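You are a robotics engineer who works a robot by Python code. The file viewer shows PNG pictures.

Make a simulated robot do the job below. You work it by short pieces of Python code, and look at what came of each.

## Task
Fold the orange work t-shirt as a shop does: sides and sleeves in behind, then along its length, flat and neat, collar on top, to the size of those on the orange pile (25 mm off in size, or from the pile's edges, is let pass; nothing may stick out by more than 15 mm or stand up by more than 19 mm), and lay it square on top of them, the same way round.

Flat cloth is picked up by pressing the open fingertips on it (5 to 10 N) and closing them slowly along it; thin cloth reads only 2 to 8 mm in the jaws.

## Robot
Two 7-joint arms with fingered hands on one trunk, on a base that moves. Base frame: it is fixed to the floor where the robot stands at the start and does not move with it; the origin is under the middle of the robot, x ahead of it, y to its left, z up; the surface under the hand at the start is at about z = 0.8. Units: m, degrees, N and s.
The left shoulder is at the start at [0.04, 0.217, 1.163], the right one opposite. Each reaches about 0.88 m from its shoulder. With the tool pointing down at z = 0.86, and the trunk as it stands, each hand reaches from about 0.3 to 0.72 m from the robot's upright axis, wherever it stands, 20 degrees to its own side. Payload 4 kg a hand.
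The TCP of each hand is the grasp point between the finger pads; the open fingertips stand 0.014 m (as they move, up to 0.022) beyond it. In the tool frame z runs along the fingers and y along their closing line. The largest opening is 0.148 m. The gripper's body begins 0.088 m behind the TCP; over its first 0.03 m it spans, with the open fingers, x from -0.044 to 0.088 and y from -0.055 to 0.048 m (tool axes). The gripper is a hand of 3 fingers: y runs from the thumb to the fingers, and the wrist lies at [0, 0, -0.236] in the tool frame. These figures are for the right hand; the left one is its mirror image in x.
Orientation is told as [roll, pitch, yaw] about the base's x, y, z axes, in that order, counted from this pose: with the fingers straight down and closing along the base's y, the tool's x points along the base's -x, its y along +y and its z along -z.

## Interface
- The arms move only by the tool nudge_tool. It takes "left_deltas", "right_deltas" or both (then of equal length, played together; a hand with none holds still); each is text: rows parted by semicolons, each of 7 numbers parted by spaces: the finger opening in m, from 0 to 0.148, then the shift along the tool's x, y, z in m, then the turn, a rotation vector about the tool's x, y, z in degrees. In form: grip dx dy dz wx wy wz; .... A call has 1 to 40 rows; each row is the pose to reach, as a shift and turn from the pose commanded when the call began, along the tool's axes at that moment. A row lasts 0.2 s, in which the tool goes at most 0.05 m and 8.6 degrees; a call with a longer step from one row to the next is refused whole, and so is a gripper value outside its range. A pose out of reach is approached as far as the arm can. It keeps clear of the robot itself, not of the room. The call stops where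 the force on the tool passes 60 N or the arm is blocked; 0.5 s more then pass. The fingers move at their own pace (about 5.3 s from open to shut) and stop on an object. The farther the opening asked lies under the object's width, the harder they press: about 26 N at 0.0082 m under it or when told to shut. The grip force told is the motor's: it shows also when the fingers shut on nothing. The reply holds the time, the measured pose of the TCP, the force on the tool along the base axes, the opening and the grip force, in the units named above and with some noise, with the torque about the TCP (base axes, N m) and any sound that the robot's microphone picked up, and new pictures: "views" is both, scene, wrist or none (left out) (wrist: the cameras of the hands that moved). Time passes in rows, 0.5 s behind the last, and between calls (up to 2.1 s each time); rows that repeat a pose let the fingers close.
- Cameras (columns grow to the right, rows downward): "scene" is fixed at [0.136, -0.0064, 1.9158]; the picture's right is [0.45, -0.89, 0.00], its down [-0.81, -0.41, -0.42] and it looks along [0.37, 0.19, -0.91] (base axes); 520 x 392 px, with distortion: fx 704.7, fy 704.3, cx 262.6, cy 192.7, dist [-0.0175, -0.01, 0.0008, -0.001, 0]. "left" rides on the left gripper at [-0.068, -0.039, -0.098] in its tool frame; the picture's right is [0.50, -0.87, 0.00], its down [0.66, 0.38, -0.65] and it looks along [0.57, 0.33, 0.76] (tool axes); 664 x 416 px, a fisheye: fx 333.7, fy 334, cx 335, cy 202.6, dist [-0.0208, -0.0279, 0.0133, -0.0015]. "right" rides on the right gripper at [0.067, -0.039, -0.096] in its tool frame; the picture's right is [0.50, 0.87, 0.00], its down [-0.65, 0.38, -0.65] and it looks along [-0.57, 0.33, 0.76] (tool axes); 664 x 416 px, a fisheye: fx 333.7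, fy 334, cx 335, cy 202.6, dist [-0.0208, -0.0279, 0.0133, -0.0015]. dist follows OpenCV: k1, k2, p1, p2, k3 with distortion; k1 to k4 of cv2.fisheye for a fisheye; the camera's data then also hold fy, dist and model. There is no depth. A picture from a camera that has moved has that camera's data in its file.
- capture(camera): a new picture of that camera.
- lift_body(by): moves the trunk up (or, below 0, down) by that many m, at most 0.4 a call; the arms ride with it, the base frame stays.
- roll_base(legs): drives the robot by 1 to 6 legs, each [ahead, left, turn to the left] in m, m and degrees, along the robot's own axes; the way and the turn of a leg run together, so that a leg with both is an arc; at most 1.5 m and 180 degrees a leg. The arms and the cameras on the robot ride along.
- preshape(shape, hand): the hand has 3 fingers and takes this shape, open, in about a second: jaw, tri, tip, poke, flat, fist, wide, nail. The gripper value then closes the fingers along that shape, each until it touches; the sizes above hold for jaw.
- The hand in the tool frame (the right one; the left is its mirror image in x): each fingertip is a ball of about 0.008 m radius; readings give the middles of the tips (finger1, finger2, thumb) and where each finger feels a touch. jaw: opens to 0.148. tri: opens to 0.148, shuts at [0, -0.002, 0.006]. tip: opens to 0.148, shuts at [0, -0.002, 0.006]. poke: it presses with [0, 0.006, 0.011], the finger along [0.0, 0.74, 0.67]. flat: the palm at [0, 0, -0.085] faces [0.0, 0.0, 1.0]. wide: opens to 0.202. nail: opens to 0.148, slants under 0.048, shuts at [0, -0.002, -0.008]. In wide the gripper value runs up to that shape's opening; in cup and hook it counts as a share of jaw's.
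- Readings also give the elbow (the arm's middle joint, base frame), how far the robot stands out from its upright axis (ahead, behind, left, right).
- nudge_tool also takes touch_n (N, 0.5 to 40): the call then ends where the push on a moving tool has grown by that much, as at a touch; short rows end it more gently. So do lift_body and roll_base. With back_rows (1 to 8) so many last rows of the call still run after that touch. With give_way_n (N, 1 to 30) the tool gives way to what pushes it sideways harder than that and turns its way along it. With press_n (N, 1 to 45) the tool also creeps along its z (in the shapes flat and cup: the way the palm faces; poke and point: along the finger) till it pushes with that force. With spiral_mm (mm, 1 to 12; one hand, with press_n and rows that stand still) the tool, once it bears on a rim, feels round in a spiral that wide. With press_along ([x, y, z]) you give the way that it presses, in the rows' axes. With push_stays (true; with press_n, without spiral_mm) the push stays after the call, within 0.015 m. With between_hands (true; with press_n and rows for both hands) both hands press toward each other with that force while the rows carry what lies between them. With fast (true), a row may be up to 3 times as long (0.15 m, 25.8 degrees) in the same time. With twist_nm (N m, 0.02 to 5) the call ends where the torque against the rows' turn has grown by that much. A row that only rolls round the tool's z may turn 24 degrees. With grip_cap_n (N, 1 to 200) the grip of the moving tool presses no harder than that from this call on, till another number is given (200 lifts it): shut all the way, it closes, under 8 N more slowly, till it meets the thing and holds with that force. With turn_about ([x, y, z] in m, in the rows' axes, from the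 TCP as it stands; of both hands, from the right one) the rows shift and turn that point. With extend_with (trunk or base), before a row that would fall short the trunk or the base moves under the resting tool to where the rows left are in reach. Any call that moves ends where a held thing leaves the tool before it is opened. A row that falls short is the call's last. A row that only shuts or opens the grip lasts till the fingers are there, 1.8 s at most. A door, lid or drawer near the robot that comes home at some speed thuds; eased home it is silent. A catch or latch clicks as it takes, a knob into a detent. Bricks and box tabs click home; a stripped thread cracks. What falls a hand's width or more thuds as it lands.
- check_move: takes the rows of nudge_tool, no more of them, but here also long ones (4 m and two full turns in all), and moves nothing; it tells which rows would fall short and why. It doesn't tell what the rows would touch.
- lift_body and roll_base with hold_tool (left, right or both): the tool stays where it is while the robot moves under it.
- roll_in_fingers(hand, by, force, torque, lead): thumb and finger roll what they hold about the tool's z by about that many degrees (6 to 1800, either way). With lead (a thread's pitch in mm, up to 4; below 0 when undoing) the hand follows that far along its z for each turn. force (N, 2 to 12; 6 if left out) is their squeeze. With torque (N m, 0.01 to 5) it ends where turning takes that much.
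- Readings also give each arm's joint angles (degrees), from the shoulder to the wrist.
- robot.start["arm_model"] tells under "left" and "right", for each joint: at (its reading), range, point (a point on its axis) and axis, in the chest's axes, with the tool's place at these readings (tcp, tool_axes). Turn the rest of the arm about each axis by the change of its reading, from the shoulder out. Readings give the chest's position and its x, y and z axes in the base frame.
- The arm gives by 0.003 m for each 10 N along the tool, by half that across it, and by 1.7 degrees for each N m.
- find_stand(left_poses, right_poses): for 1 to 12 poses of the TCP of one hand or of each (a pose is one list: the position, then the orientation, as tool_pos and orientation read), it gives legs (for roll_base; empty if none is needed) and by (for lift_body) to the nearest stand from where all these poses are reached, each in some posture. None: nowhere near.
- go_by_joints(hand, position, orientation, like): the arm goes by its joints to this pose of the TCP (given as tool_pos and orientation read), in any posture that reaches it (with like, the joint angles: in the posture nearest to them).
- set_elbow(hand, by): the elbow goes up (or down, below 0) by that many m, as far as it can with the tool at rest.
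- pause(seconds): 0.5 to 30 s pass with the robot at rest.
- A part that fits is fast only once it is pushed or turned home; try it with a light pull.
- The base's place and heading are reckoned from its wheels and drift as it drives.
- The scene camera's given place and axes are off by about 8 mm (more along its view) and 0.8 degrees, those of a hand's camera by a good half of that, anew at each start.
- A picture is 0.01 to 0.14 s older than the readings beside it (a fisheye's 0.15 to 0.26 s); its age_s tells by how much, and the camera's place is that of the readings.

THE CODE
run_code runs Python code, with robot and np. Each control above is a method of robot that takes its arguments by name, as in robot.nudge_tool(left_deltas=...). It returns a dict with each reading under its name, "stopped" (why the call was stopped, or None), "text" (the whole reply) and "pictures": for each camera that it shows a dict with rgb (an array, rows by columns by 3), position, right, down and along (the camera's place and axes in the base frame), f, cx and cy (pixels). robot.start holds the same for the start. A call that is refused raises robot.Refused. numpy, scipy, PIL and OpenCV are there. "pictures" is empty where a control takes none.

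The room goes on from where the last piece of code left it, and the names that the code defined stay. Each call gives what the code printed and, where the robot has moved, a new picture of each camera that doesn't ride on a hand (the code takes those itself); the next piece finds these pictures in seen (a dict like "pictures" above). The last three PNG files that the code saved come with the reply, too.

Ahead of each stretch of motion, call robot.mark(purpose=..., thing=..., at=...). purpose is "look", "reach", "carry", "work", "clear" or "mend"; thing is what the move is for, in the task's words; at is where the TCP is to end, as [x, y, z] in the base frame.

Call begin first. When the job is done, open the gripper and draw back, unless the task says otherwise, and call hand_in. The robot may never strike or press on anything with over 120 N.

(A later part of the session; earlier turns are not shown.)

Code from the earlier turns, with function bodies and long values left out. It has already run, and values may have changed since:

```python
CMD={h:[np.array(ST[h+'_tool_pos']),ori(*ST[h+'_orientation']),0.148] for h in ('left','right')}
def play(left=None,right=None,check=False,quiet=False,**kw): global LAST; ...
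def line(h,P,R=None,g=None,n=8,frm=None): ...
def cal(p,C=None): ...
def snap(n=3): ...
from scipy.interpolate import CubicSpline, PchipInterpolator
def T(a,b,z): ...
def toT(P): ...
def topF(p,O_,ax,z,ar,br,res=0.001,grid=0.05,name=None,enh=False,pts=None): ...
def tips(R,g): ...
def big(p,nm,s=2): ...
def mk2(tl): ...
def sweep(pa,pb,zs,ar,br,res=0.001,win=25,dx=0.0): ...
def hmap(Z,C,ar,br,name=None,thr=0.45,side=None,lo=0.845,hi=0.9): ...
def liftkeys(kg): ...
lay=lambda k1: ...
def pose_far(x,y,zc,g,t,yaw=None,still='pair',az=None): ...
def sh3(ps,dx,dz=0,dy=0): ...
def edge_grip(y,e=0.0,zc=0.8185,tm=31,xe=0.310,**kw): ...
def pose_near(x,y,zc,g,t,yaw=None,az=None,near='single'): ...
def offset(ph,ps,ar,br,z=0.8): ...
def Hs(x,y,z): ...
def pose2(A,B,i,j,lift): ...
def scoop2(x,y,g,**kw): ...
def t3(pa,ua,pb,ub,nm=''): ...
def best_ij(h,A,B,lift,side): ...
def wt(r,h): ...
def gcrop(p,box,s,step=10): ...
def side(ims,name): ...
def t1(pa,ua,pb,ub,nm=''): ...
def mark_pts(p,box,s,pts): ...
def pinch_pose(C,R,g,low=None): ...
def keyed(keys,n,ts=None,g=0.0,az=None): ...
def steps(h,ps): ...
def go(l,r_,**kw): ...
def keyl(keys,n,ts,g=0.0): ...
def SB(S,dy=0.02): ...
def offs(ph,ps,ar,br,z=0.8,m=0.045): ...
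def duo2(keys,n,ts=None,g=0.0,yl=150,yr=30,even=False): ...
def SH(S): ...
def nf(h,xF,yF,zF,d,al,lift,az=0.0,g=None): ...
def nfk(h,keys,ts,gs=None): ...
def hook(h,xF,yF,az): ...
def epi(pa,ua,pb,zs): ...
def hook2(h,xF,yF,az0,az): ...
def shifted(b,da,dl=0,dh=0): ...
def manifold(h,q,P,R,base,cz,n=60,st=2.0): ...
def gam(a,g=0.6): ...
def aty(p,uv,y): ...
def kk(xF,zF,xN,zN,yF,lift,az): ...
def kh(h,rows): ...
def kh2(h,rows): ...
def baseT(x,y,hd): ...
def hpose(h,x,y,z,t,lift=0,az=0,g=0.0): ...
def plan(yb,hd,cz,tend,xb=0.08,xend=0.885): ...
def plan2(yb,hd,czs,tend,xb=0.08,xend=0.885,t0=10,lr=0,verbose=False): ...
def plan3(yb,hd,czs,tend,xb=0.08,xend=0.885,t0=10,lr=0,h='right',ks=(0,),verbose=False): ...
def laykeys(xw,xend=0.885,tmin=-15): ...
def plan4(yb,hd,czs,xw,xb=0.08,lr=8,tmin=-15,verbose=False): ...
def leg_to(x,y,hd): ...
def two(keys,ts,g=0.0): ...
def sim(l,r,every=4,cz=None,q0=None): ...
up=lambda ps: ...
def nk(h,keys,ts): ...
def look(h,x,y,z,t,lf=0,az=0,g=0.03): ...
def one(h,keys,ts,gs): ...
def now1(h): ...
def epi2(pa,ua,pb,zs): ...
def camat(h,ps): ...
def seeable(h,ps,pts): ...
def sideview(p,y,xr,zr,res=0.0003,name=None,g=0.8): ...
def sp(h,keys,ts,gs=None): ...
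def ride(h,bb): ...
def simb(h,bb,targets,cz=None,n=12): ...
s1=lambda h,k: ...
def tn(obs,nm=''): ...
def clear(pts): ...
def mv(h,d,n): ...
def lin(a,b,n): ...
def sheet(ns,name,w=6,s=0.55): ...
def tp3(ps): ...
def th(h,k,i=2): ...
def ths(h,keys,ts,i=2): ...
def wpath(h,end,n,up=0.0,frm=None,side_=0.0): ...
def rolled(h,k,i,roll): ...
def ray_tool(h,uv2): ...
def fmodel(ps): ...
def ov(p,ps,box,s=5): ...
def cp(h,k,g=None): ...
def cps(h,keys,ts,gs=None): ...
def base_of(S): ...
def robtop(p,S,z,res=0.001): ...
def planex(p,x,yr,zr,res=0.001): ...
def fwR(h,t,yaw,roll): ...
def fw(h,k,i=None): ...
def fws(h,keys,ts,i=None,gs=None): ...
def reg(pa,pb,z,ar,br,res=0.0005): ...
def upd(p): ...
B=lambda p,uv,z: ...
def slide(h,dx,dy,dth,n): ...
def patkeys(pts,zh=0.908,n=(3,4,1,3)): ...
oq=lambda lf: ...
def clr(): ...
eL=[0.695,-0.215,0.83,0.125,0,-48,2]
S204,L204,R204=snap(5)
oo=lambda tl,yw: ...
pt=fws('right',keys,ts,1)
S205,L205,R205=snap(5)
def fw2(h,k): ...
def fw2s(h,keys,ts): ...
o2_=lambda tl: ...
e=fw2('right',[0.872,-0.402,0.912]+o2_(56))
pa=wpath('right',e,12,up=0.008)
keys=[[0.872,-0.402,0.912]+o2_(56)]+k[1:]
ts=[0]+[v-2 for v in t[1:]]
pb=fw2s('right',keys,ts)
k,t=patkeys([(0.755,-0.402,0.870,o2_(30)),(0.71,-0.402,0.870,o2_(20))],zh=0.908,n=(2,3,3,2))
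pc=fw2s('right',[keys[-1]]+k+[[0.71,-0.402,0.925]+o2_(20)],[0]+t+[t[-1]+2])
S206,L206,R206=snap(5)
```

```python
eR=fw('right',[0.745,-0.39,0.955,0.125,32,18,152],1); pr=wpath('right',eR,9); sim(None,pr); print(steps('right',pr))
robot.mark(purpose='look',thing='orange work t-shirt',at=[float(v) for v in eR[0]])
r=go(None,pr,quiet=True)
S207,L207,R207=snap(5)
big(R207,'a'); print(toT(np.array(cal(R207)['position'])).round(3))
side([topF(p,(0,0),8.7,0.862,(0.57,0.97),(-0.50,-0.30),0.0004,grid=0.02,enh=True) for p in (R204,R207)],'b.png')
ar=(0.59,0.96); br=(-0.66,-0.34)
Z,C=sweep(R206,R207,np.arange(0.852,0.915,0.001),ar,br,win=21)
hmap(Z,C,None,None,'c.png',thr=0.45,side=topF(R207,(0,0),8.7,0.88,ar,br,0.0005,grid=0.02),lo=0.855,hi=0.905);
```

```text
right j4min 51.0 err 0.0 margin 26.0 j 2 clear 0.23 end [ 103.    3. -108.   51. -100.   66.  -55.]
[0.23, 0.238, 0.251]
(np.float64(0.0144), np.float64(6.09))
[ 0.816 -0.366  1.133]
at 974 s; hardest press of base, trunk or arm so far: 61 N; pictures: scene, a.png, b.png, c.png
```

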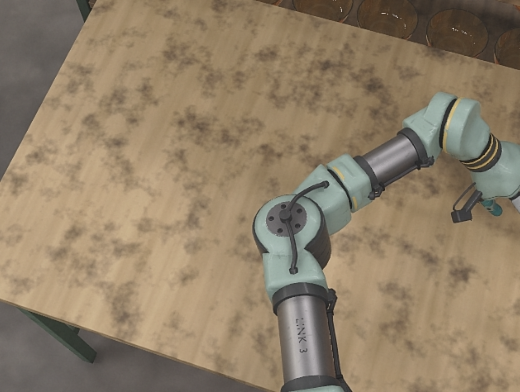

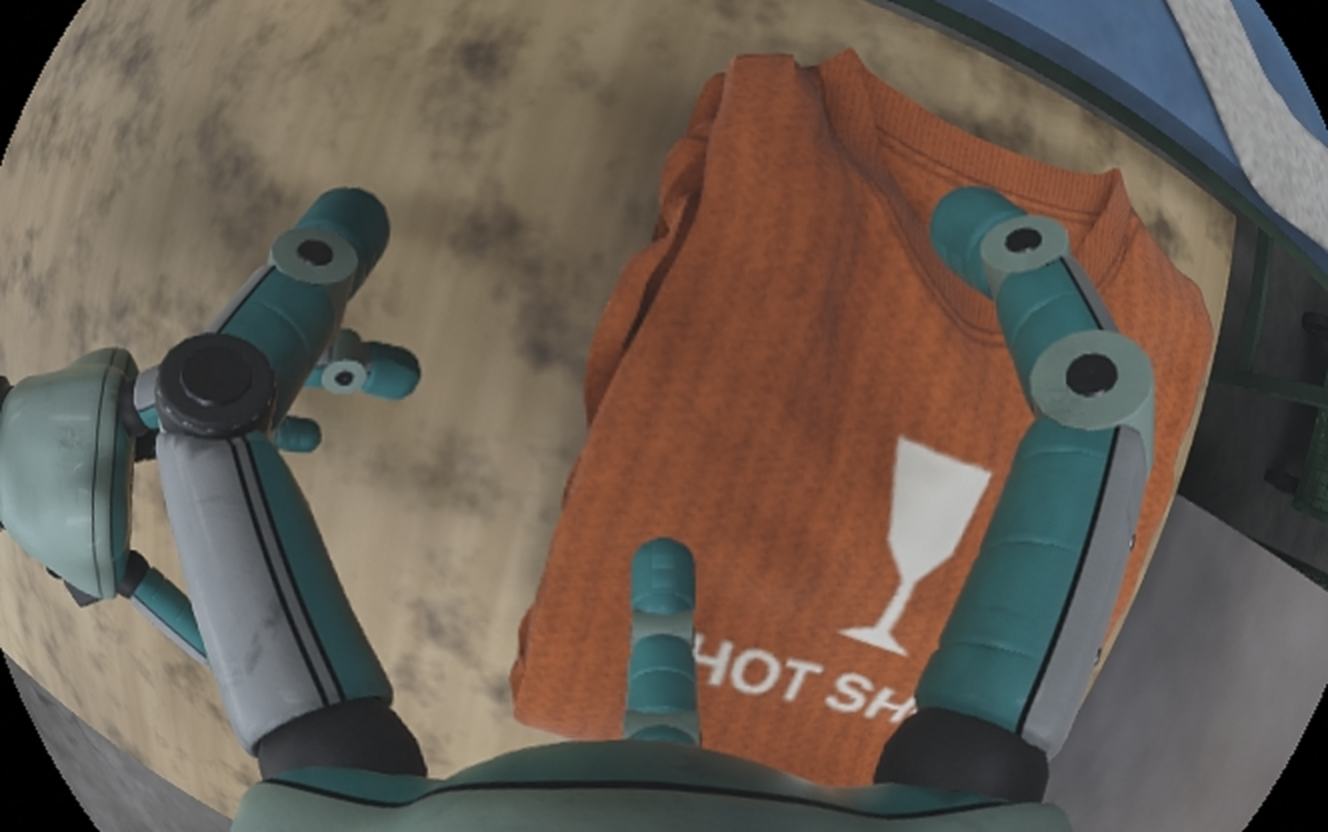

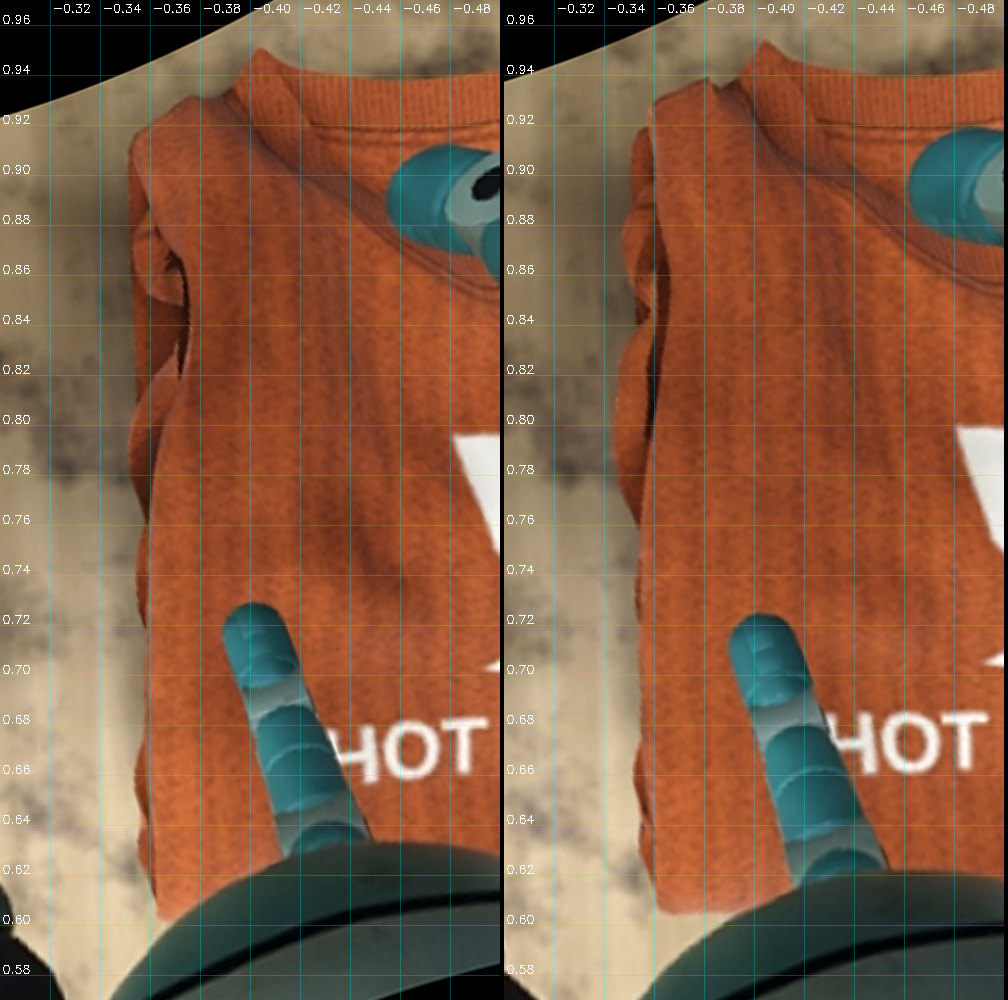

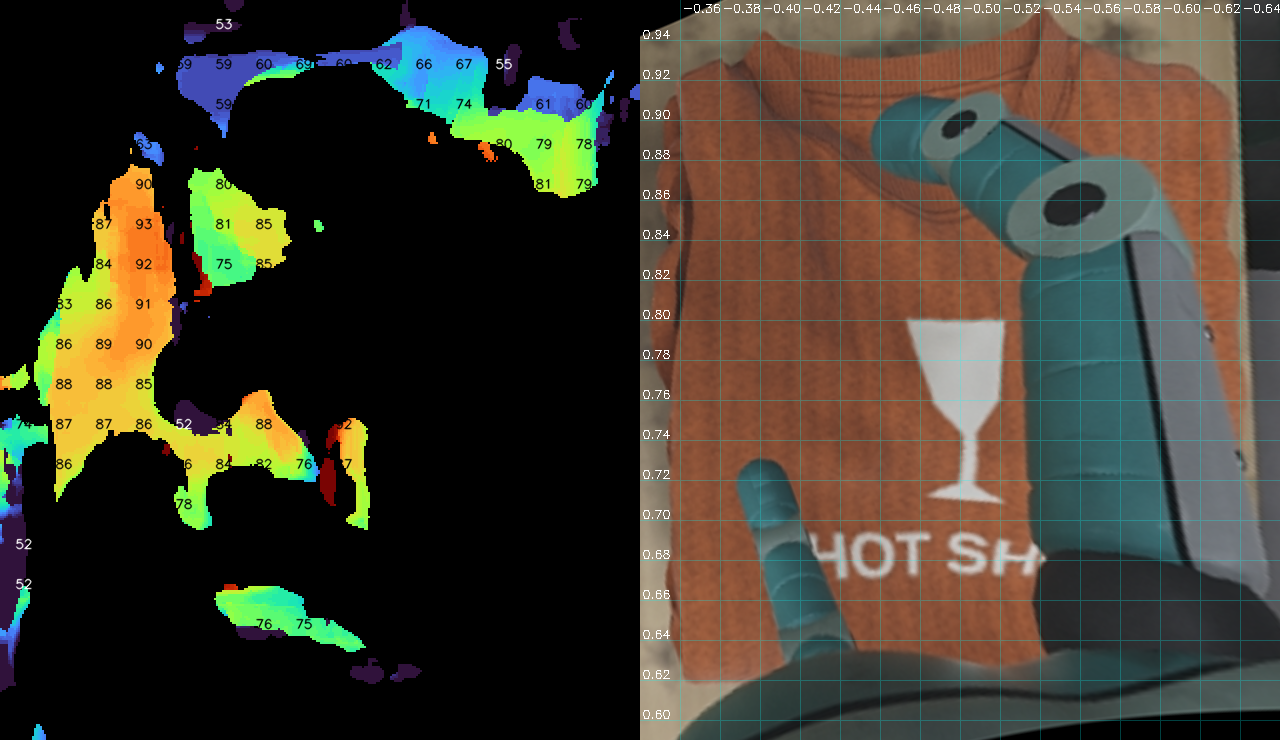

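```python
oo=lambda tl,yw:[0.125,tl,yw,152]
keys=[[0.745,-0.39,0.955]+oo(32,18),[0.775,-0.52,0.93]+oo(38,0),[0.785,-0.552,0.905]+oo(39,-6),[0.785,-0.552,0.872]+oo(39,-6)]
pr=fws('right',keys,[0,7,10,15],1)
az=26; xx=0.805
oa=[0.10,0,-56,az]; ob=[0.10,0,-62,az]
pl=ths('left',[eL,eL,[0.74,-0.26,0.862,0.115,0,-52,12],[xx-0.005,-0.33,0.89]+oa,[xx,-0.350,0.886]+oa],[0,2,7,12,15])
sim(pl,pr); print(tp3(pl[-1]).round(3).tolist(),tp3(pr[-1]).round(3).tolist())
robot.mark(purpose='reach',thing='orange work t-shirt',at=[float(v) for v in pl[-1][0]])
r=go(pl,pr,quiet=True); print(r['right_ft_force'])
dn=(CMD['right'][1].T@np.array([0,0,-1.])).round(3).tolist()
r=play(None,[tuple(CMD['right'])]*2,press_n=9,press_along=dn,push_stays=True,quiet=True); print(r['right_ft_force'])
S208,L208,R208=snap(3)
pt=ths('left',[[xx,-0.350,0.886]+oa,[xx,-0.352,0.868]+oa,[xx,-0.362,0.866]+oa,[xx,-0.38,0.869]+ob,[xx,-0.408,0.872]+ob],[0,4,7,11,18]); sim(pt,None); print(tp3(pt[-1]).round(3).tolist())
robot.mark(purpose='work',thing='orange work t-shirt',at=[float(v) for v in pt[-1][0]])
r=go(pt,None,touch_n=6)
print(tp3(CMD['left']).round(3))
S209,L209,R209=snap(3)
big(L208,'a'); big(L209,'b'); big(R209,'c')
M=reg(R208,R209,0.88,(0.70,0.95),(-0.65,-0.45))
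```

```text
left j4min 51.0 err 0.0 margin 40.0 j 2 clear 0.613 end [ 75.  17. -66.  51. -96.  56. 127.]
right j4min 54.0 err 0.0 margin 29.0 j 2 clear 0.169 end [  97.   16. -115.   54. -115.   54.  -27.]
[0.233, 0.185, 0.169, 0.169]
[[0.871, -0.372, 0.958], [0.781, -0.415, 0.958], [0.805, -0.35, 0.886]] [[0.862, -0.618, 0.94], [0.785, -0.552, 0.872], [0.872, -0.496, 0.937]]
[-1.4, -2.5, 3.7]
[-1.6, -2.3, 7.3]
left j4min 49.0 err 0.0 margin 34.0 j 2 clear 0.572 end [ 72.  11. -63.  49. -95.  48. 126.]
[[0.868, -0.423, 0.948], [0.778, -0.466, 0.948], [0.805, -0.408, 0.872]]
t 983.2 stopped None
left [0.8699, -0.2994, 0.9265] [61.8, 0.3, -145.2] F [-2.5, 1.5, -0.5] gap 0.0991 gf 0.1 q [72.1, 12.4, -63.9, 50.5, -95.7, 47.2, 127.7]
   tips [[-0.0491, 0.0295, 0.0059], [0.0485, 0.0285, 0.0057], [-0.0001, -0.057, 0.0057]] elbow [0.492, -0.011, 1.031]
right [0.9109, -0.4229, 0.923] [-21.1, 33.7, 148.3] F [0.9, -2.9, 8.8] gap 0.1243 gf 0.0 q [97.6, 16.7, -114.0, 55.6, -115.3, 54.2, -26.7]
   tips [[0.0607, 0.0352, 0.0059], [-0.0614, 0.035, 0.0067], [-0.0001, -0.0702, 0.0059]] elbow [0.523, -0.574, 1.165]
base [0.1182, -0.2942, 2.4] chest [0.1209, -0.2959, 1.1294]
   right_still pressing with 9
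   left joints allow a turn about the tool's z of [290.0, -50.0]
   hardest press of base, trunk or arm so far 61 N
   stops so far 1
[[ 0.868 -0.423  0.948]
 [ 0.778 -0.466  0.948]
 [ 0.805 -0.408  0.872]]
n 1084 rot 0.03 scale 0.998 shifts [[-0.0001, -0.0004], [-0.0008, -0.0005], [-0.0006, 0.0001]]
at 983 s; hardest press of base, trunk or arm so far: 61 N; pictures: scene, a.png, b.png, c.png
```

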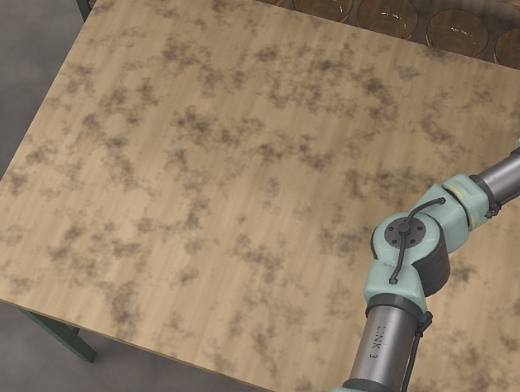

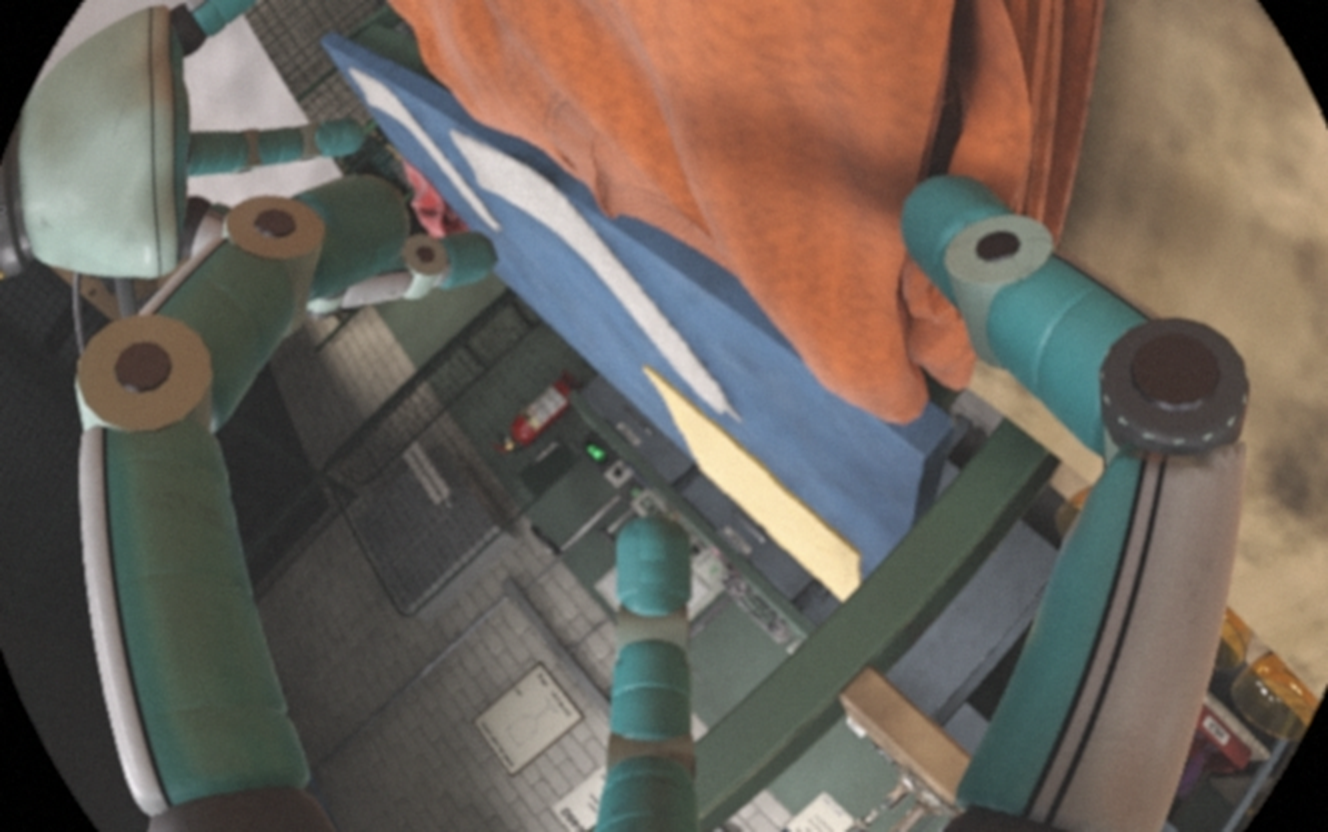

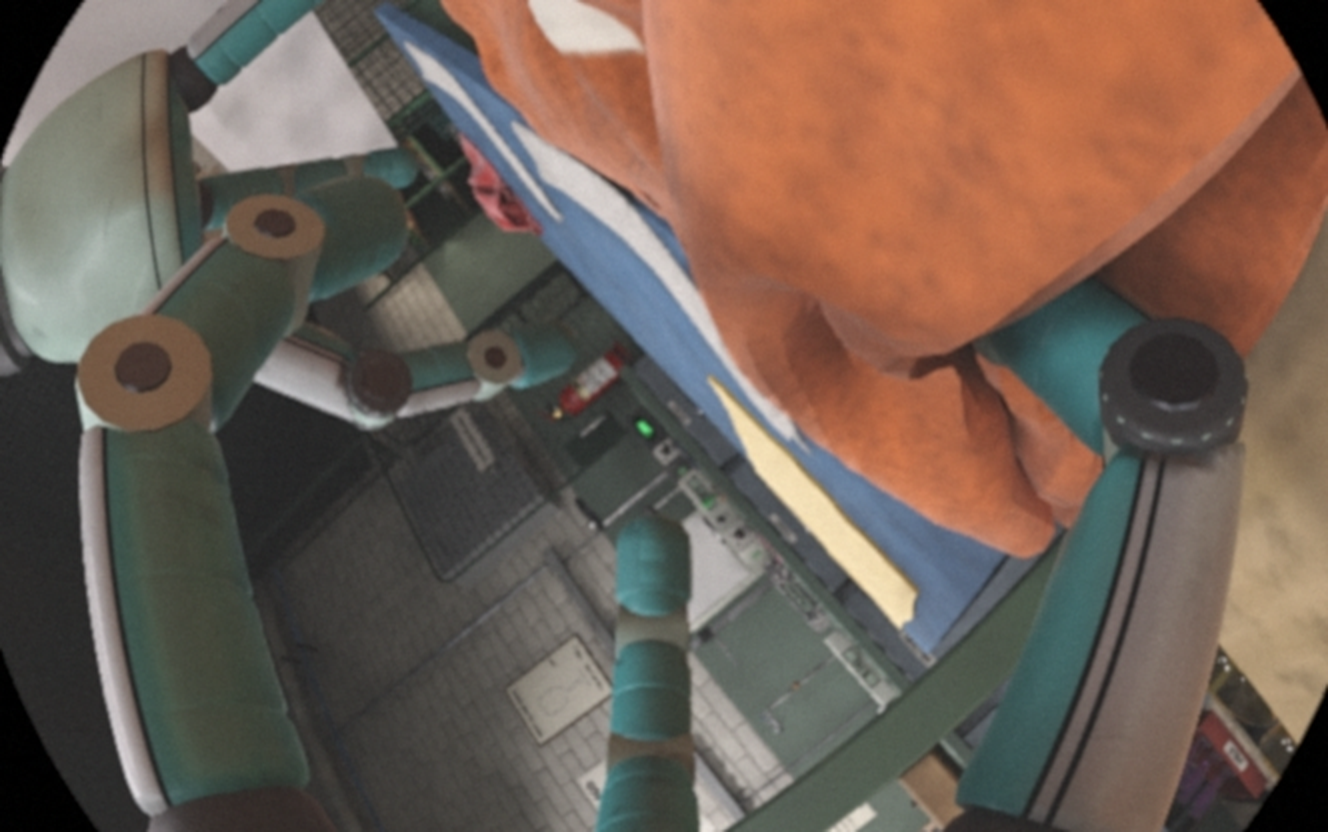

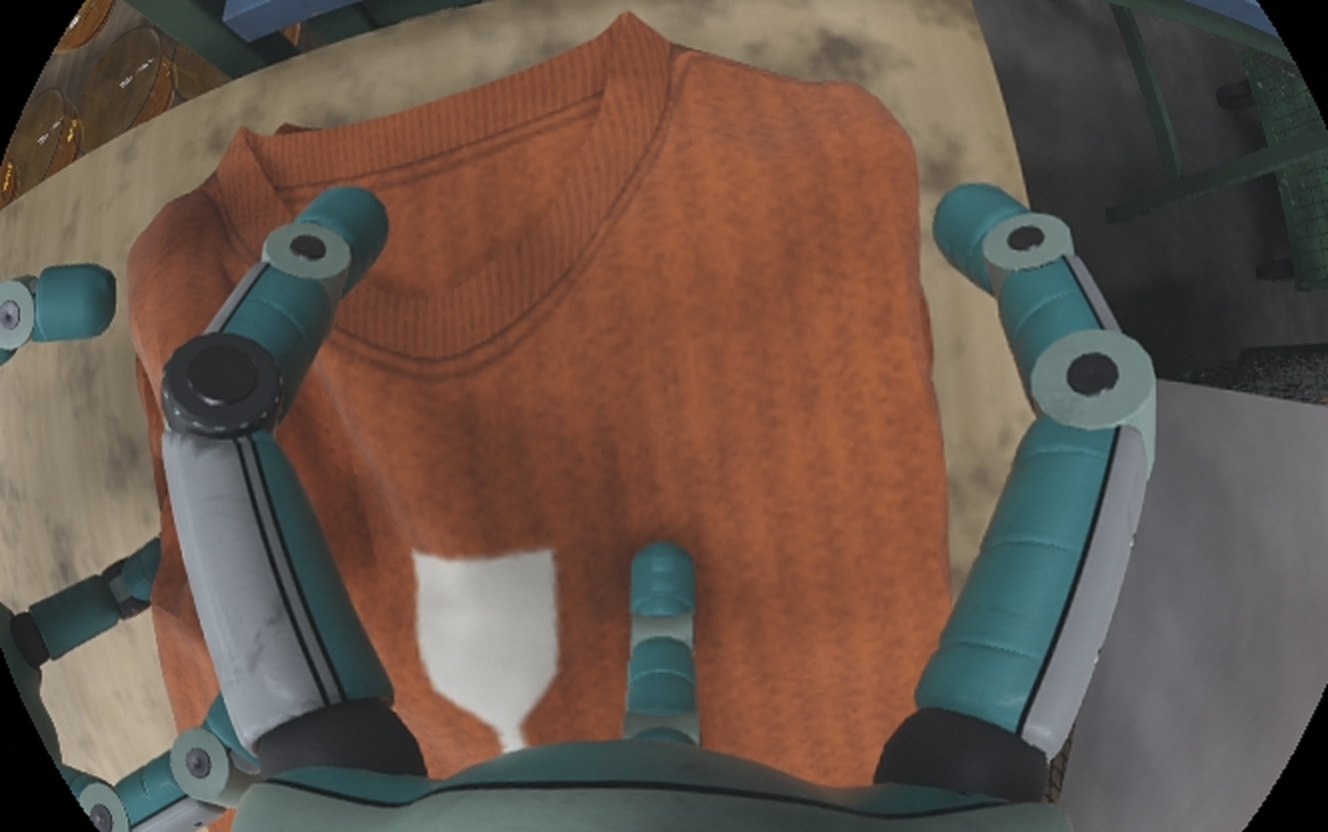

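```python
pl=ths('left',[[xx,-0.408,0.872]+ob,[xx,-0.408,0.861]+ob,[xx,-0.408,0.861]+ob],[0,4,5])
robot.mark(purpose='work',thing='orange work t-shirt',at=[float(v) for v in pl[-1][0]])
r=go(pl,None,touch_n=9,quiet=True); print(r['stopped'],r['left_ft_force']); c=tp3(CMD['left'])[2]; print(c.round(4))
pl=ths('left',[list(c)+ob,[xx,-0.406,0.877]+ob,[xx,-0.375,0.880]+ob,[xx-0.003,-0.33,0.881,0.10,0,-57,25],[0.77,-0.275,0.866,0.11,0,-53,18],[0.72,-0.232,0.843,0.12,0,-50,7],eL],[0,3,7,12,16,20,24])
eR=fw('right',[0.755,-0.40,0.94,0.125,33,18,152],1); P0,R0,g0=CMD['right']; upp=(P0+T(0,0,0.035),R0,g0)
pr=[tuple(CMD['right'])]*13+line('right',upp[0],upp[1],upp[2],3)+wpath('right',eR,8,frm=upp); sim(pl,pr)
robot.mark(purpose='clear',thing='orange work t-shirt',at=[float(v) for v in pl[-1][0]])
r=go(pl,pr,quiet=True)
S210,L210,R210=snap(5)
big(R210,'a'); print(toT(np.array(cal(R210)['position'])).round(3),toT(np.array(cal(L210)['position'])).round(3))
side([topF(p,(0,0),8.7,0.862,(0.57,0.97),(-0.50,-0.30),0.0004,grid=0.02,enh=True) for p in (R207,R210)],'b.png')
sideview(L210,-0.36,(0.56,0.97),(0.79,0.92),0.0003,'c.png');
```

```text
None [-3.8, 2.1, 6.5]
[ 0.805 -0.408  0.861]
left j4min 48.0 err 0.0 margin 34.0 j 2 clear 0.572 end [ 71.  36. -70.  71. -88.  75. 100.]
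right j4min 50.0 err 0.0 margin 27.0 j 2 clear 0.167 end [ 101.    4. -107.   50. -100.   64.  -55.]
[0.167, 0.167, 0.167, 0.167, 0.172, 0.215]
[ 0.825 -0.375  1.113] [ 0.631 -0.169  0.918]
at 992 s; hardest press of base, trunk or arm so far: 61 N; pictures: scene, a.png, b.png, c.png
```

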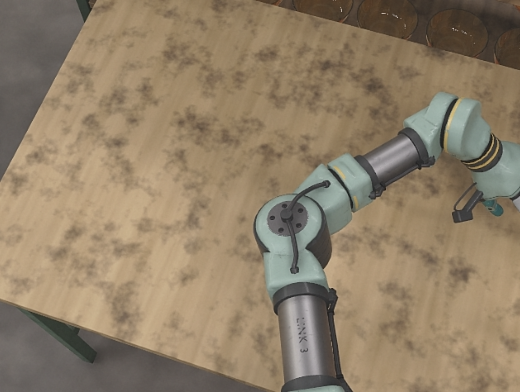

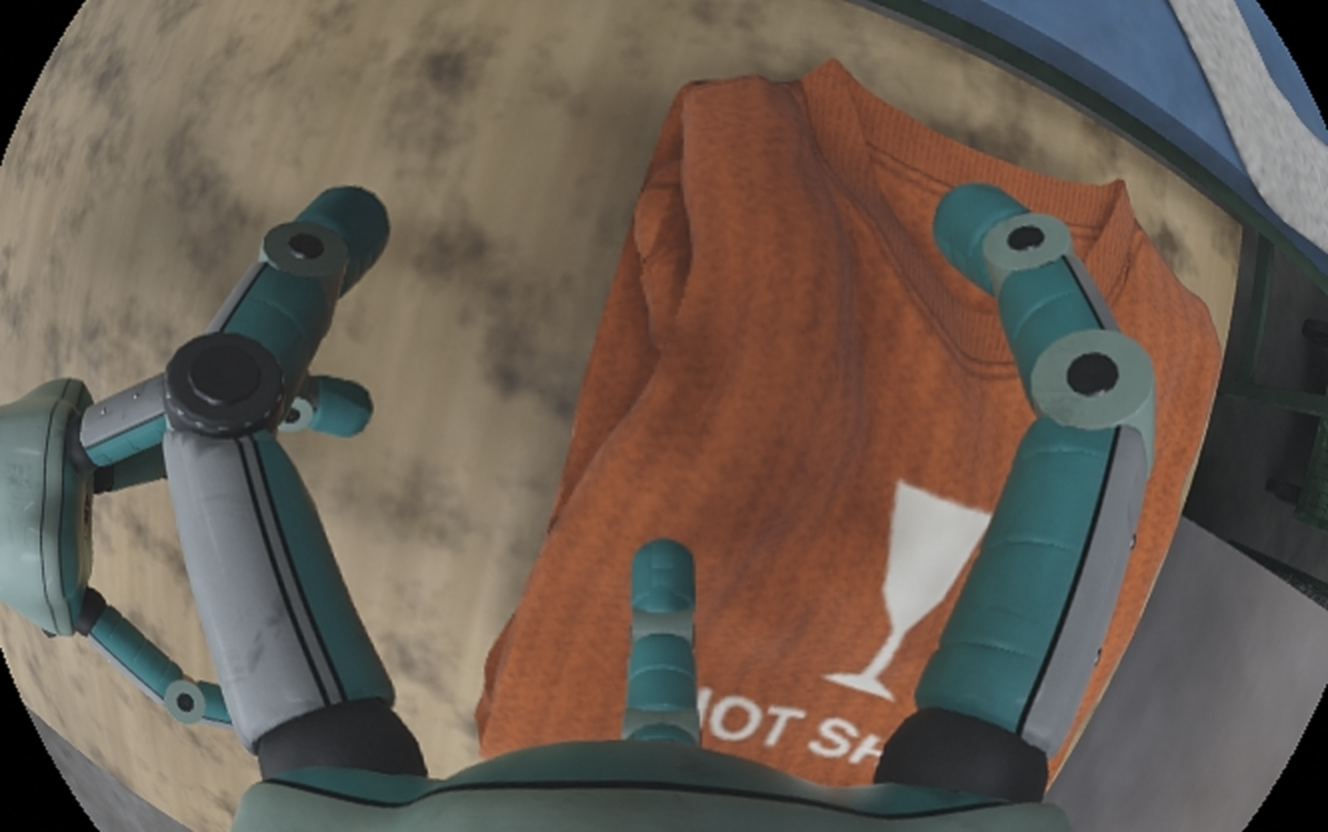

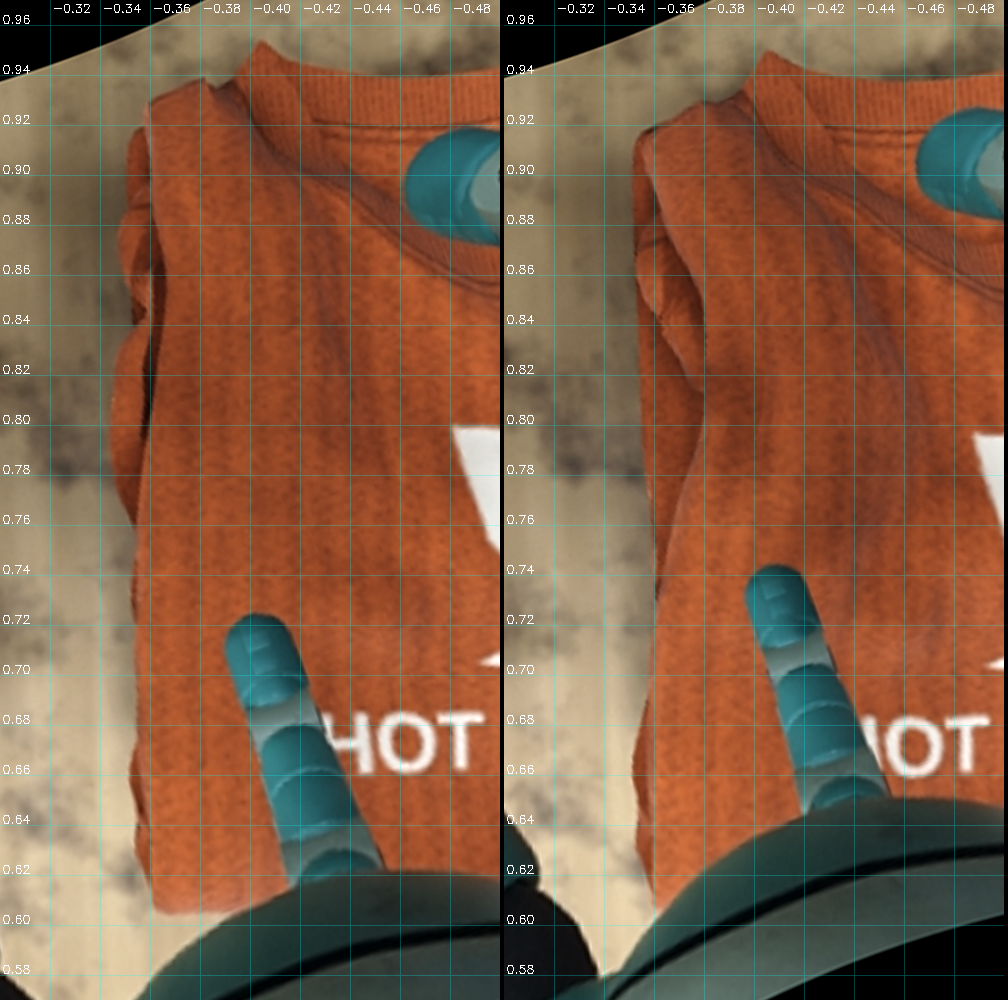

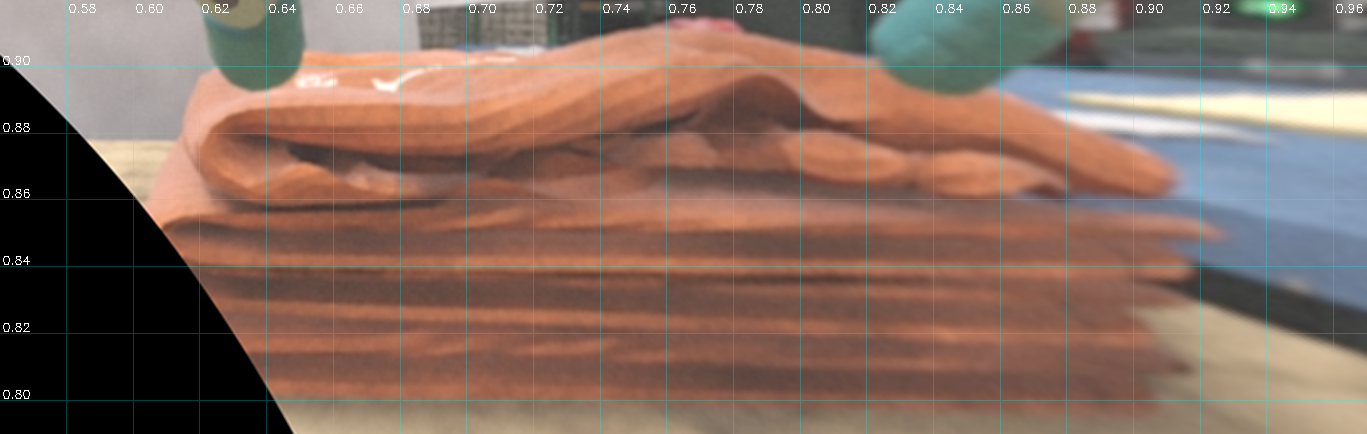

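```python
o_=oo(41,10)
keys=[[0.755,-0.40,0.94]+oo(33,18),[0.79,-0.412,0.93]+oo(39,12),[0.80,-0.414,0.915]+o_,[0.80,-0.412,0.887]+o_,[0.80,-0.401,0.883]+o_,[0.80,-0.392,0.882]+o_,[0.80,-0.392,0.871]+o_,[0.80,-0.392,0.871]+o_,[0.80,-0.392,0.915]+o_]
pt=fws('right',keys,[0,3,5,9,12,14,16,18,22],1); sim(None,pt,every=4)
robot.mark(purpose='work',thing='orange work t-shirt',at=[float(v) for v in pt[15][0]])
r=go(None,pt,quiet=True)
S211,L211,R211=snap(5)
big(R211,'a'); print(toT(np.array(cal(R211)['position'])).round(3))
side([topF(p,(0,0),8.7,0.862,(0.66,0.97),(-0.50,-0.30),0.0004,grid=0.02,enh=True) for p in (R210,R211)],'b.png')
sideview(L211,-0.36,(0.56,0.97),(0.79,0.92),0.0003,'c.png');
```

```text
right j4min 44.0 err 0.0 margin 23.0 j 2 clear 0.247 end [  97.    0. -109.   44. -108.   55.  -42.]
[0.247, 0.25, 0.252, 0.266, 0.27, 0.269]
[ 0.847 -0.383  1.102]
at 997 s; hardest press of base, trunk or arm so far: 61 N; pictures: scene, a.png, b.png, c.png
```

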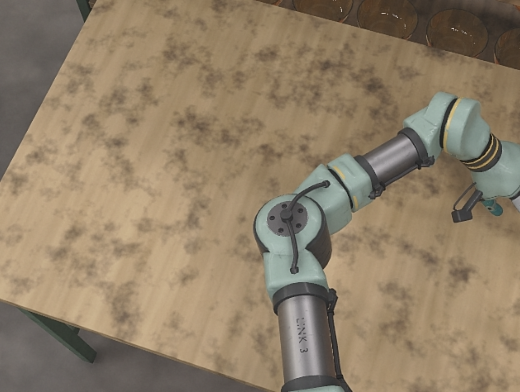

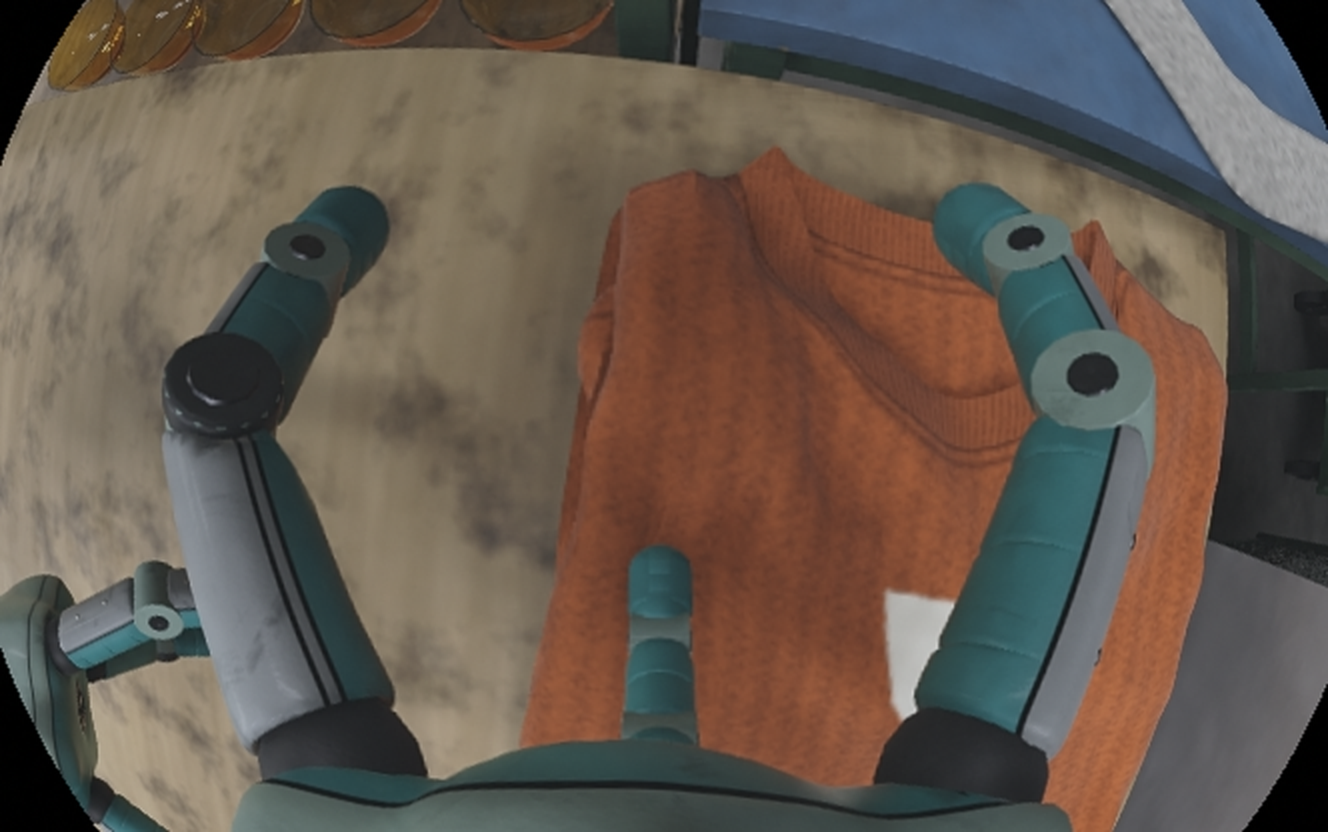

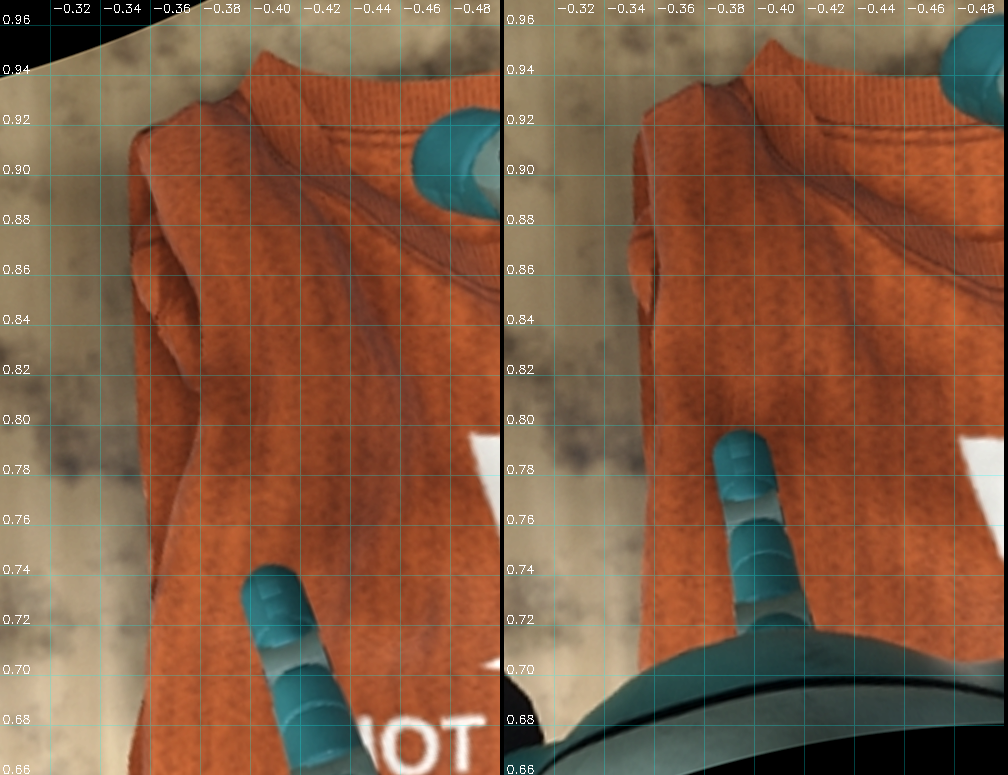

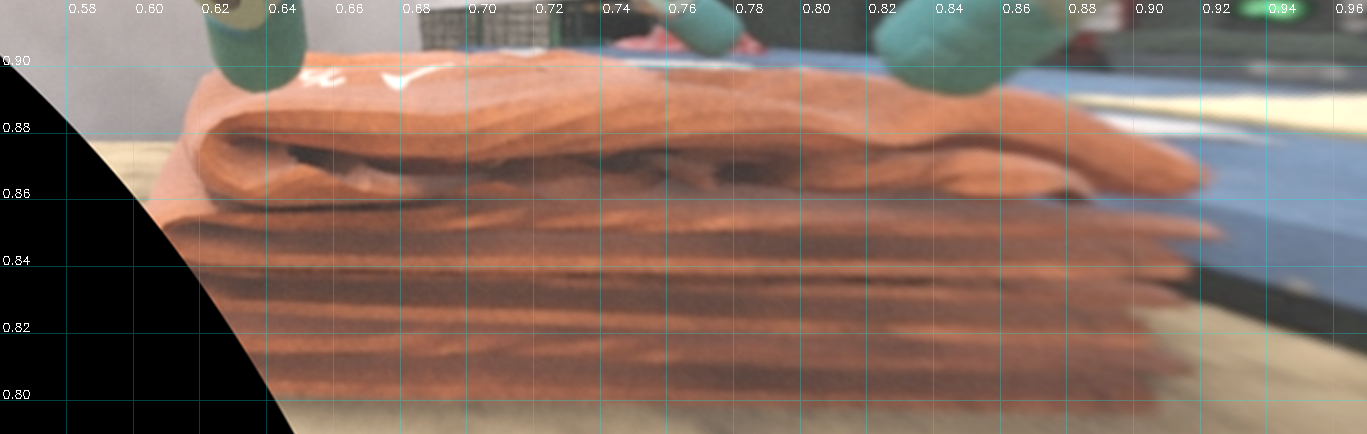

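```python
k,t=patkeys([(0.782,-0.428,0.870,oo(37,8)),(0.835,-0.418,0.870,oo(48,6)),(0.868,-0.405,0.868,oo(55,4))],zh=0.908,n=(3,3,3,2))
keys=[[0.80,-0.392,0.915]+o_]+k; ts=[0]+t
pt=fws('right',keys,ts,1)
eR=fw('right',[0.855,-0.625,0.935,0.125,54,-6,152],1); p2=fws('right',[keys[-1],[0.868,-0.42,0.925]+oo(55,4)],[0,2],1); p2+=wpath('right',eR,11,frm=p2[-1]); sim(None,pt+p2,every=4)
robot.mark(purpose='work',thing='orange work t-shirt',at=[float(v) for v in pt[-1][0]])
r=go(None,pt,quiet=True)
robot.mark(purpose='reach',thing='orange work t-shirt',at=[float(v) for v in eR[0]])
r=go(None,p2,quiet=True); print(clr())
S212,L212,R212=snap(5)
big(R212,'a'); print(toT(np.array(cal(R212)['position'])).round(3))
topF(R212,(0,0),8.7,0.865,(0.74,0.98),(-0.68,-0.32),0.0004,grid=0.02,enh=True,name='b.png')
sideview(L212,-0.36,(0.56,0.97),(0.79,0.92),0.0003,'c.png');
```

```text
right j4min 31.0 err 0.0 margin 19.0 j 2 clear 0.151 end [  97.   19. -110.   45. -116.   41.  -31.]
[0.255, 0.241, 0.241, 0.255, 0.264, 0.263, 0.277, 0.28, 0.278, 0.253, 0.196, 0.157]
0.148
[ 0.859 -0.624  1.127]
at 1008 s; hardest press of base, trunk or arm so far: 61 N; pictures: scene, a.png, b.png, c.png
```

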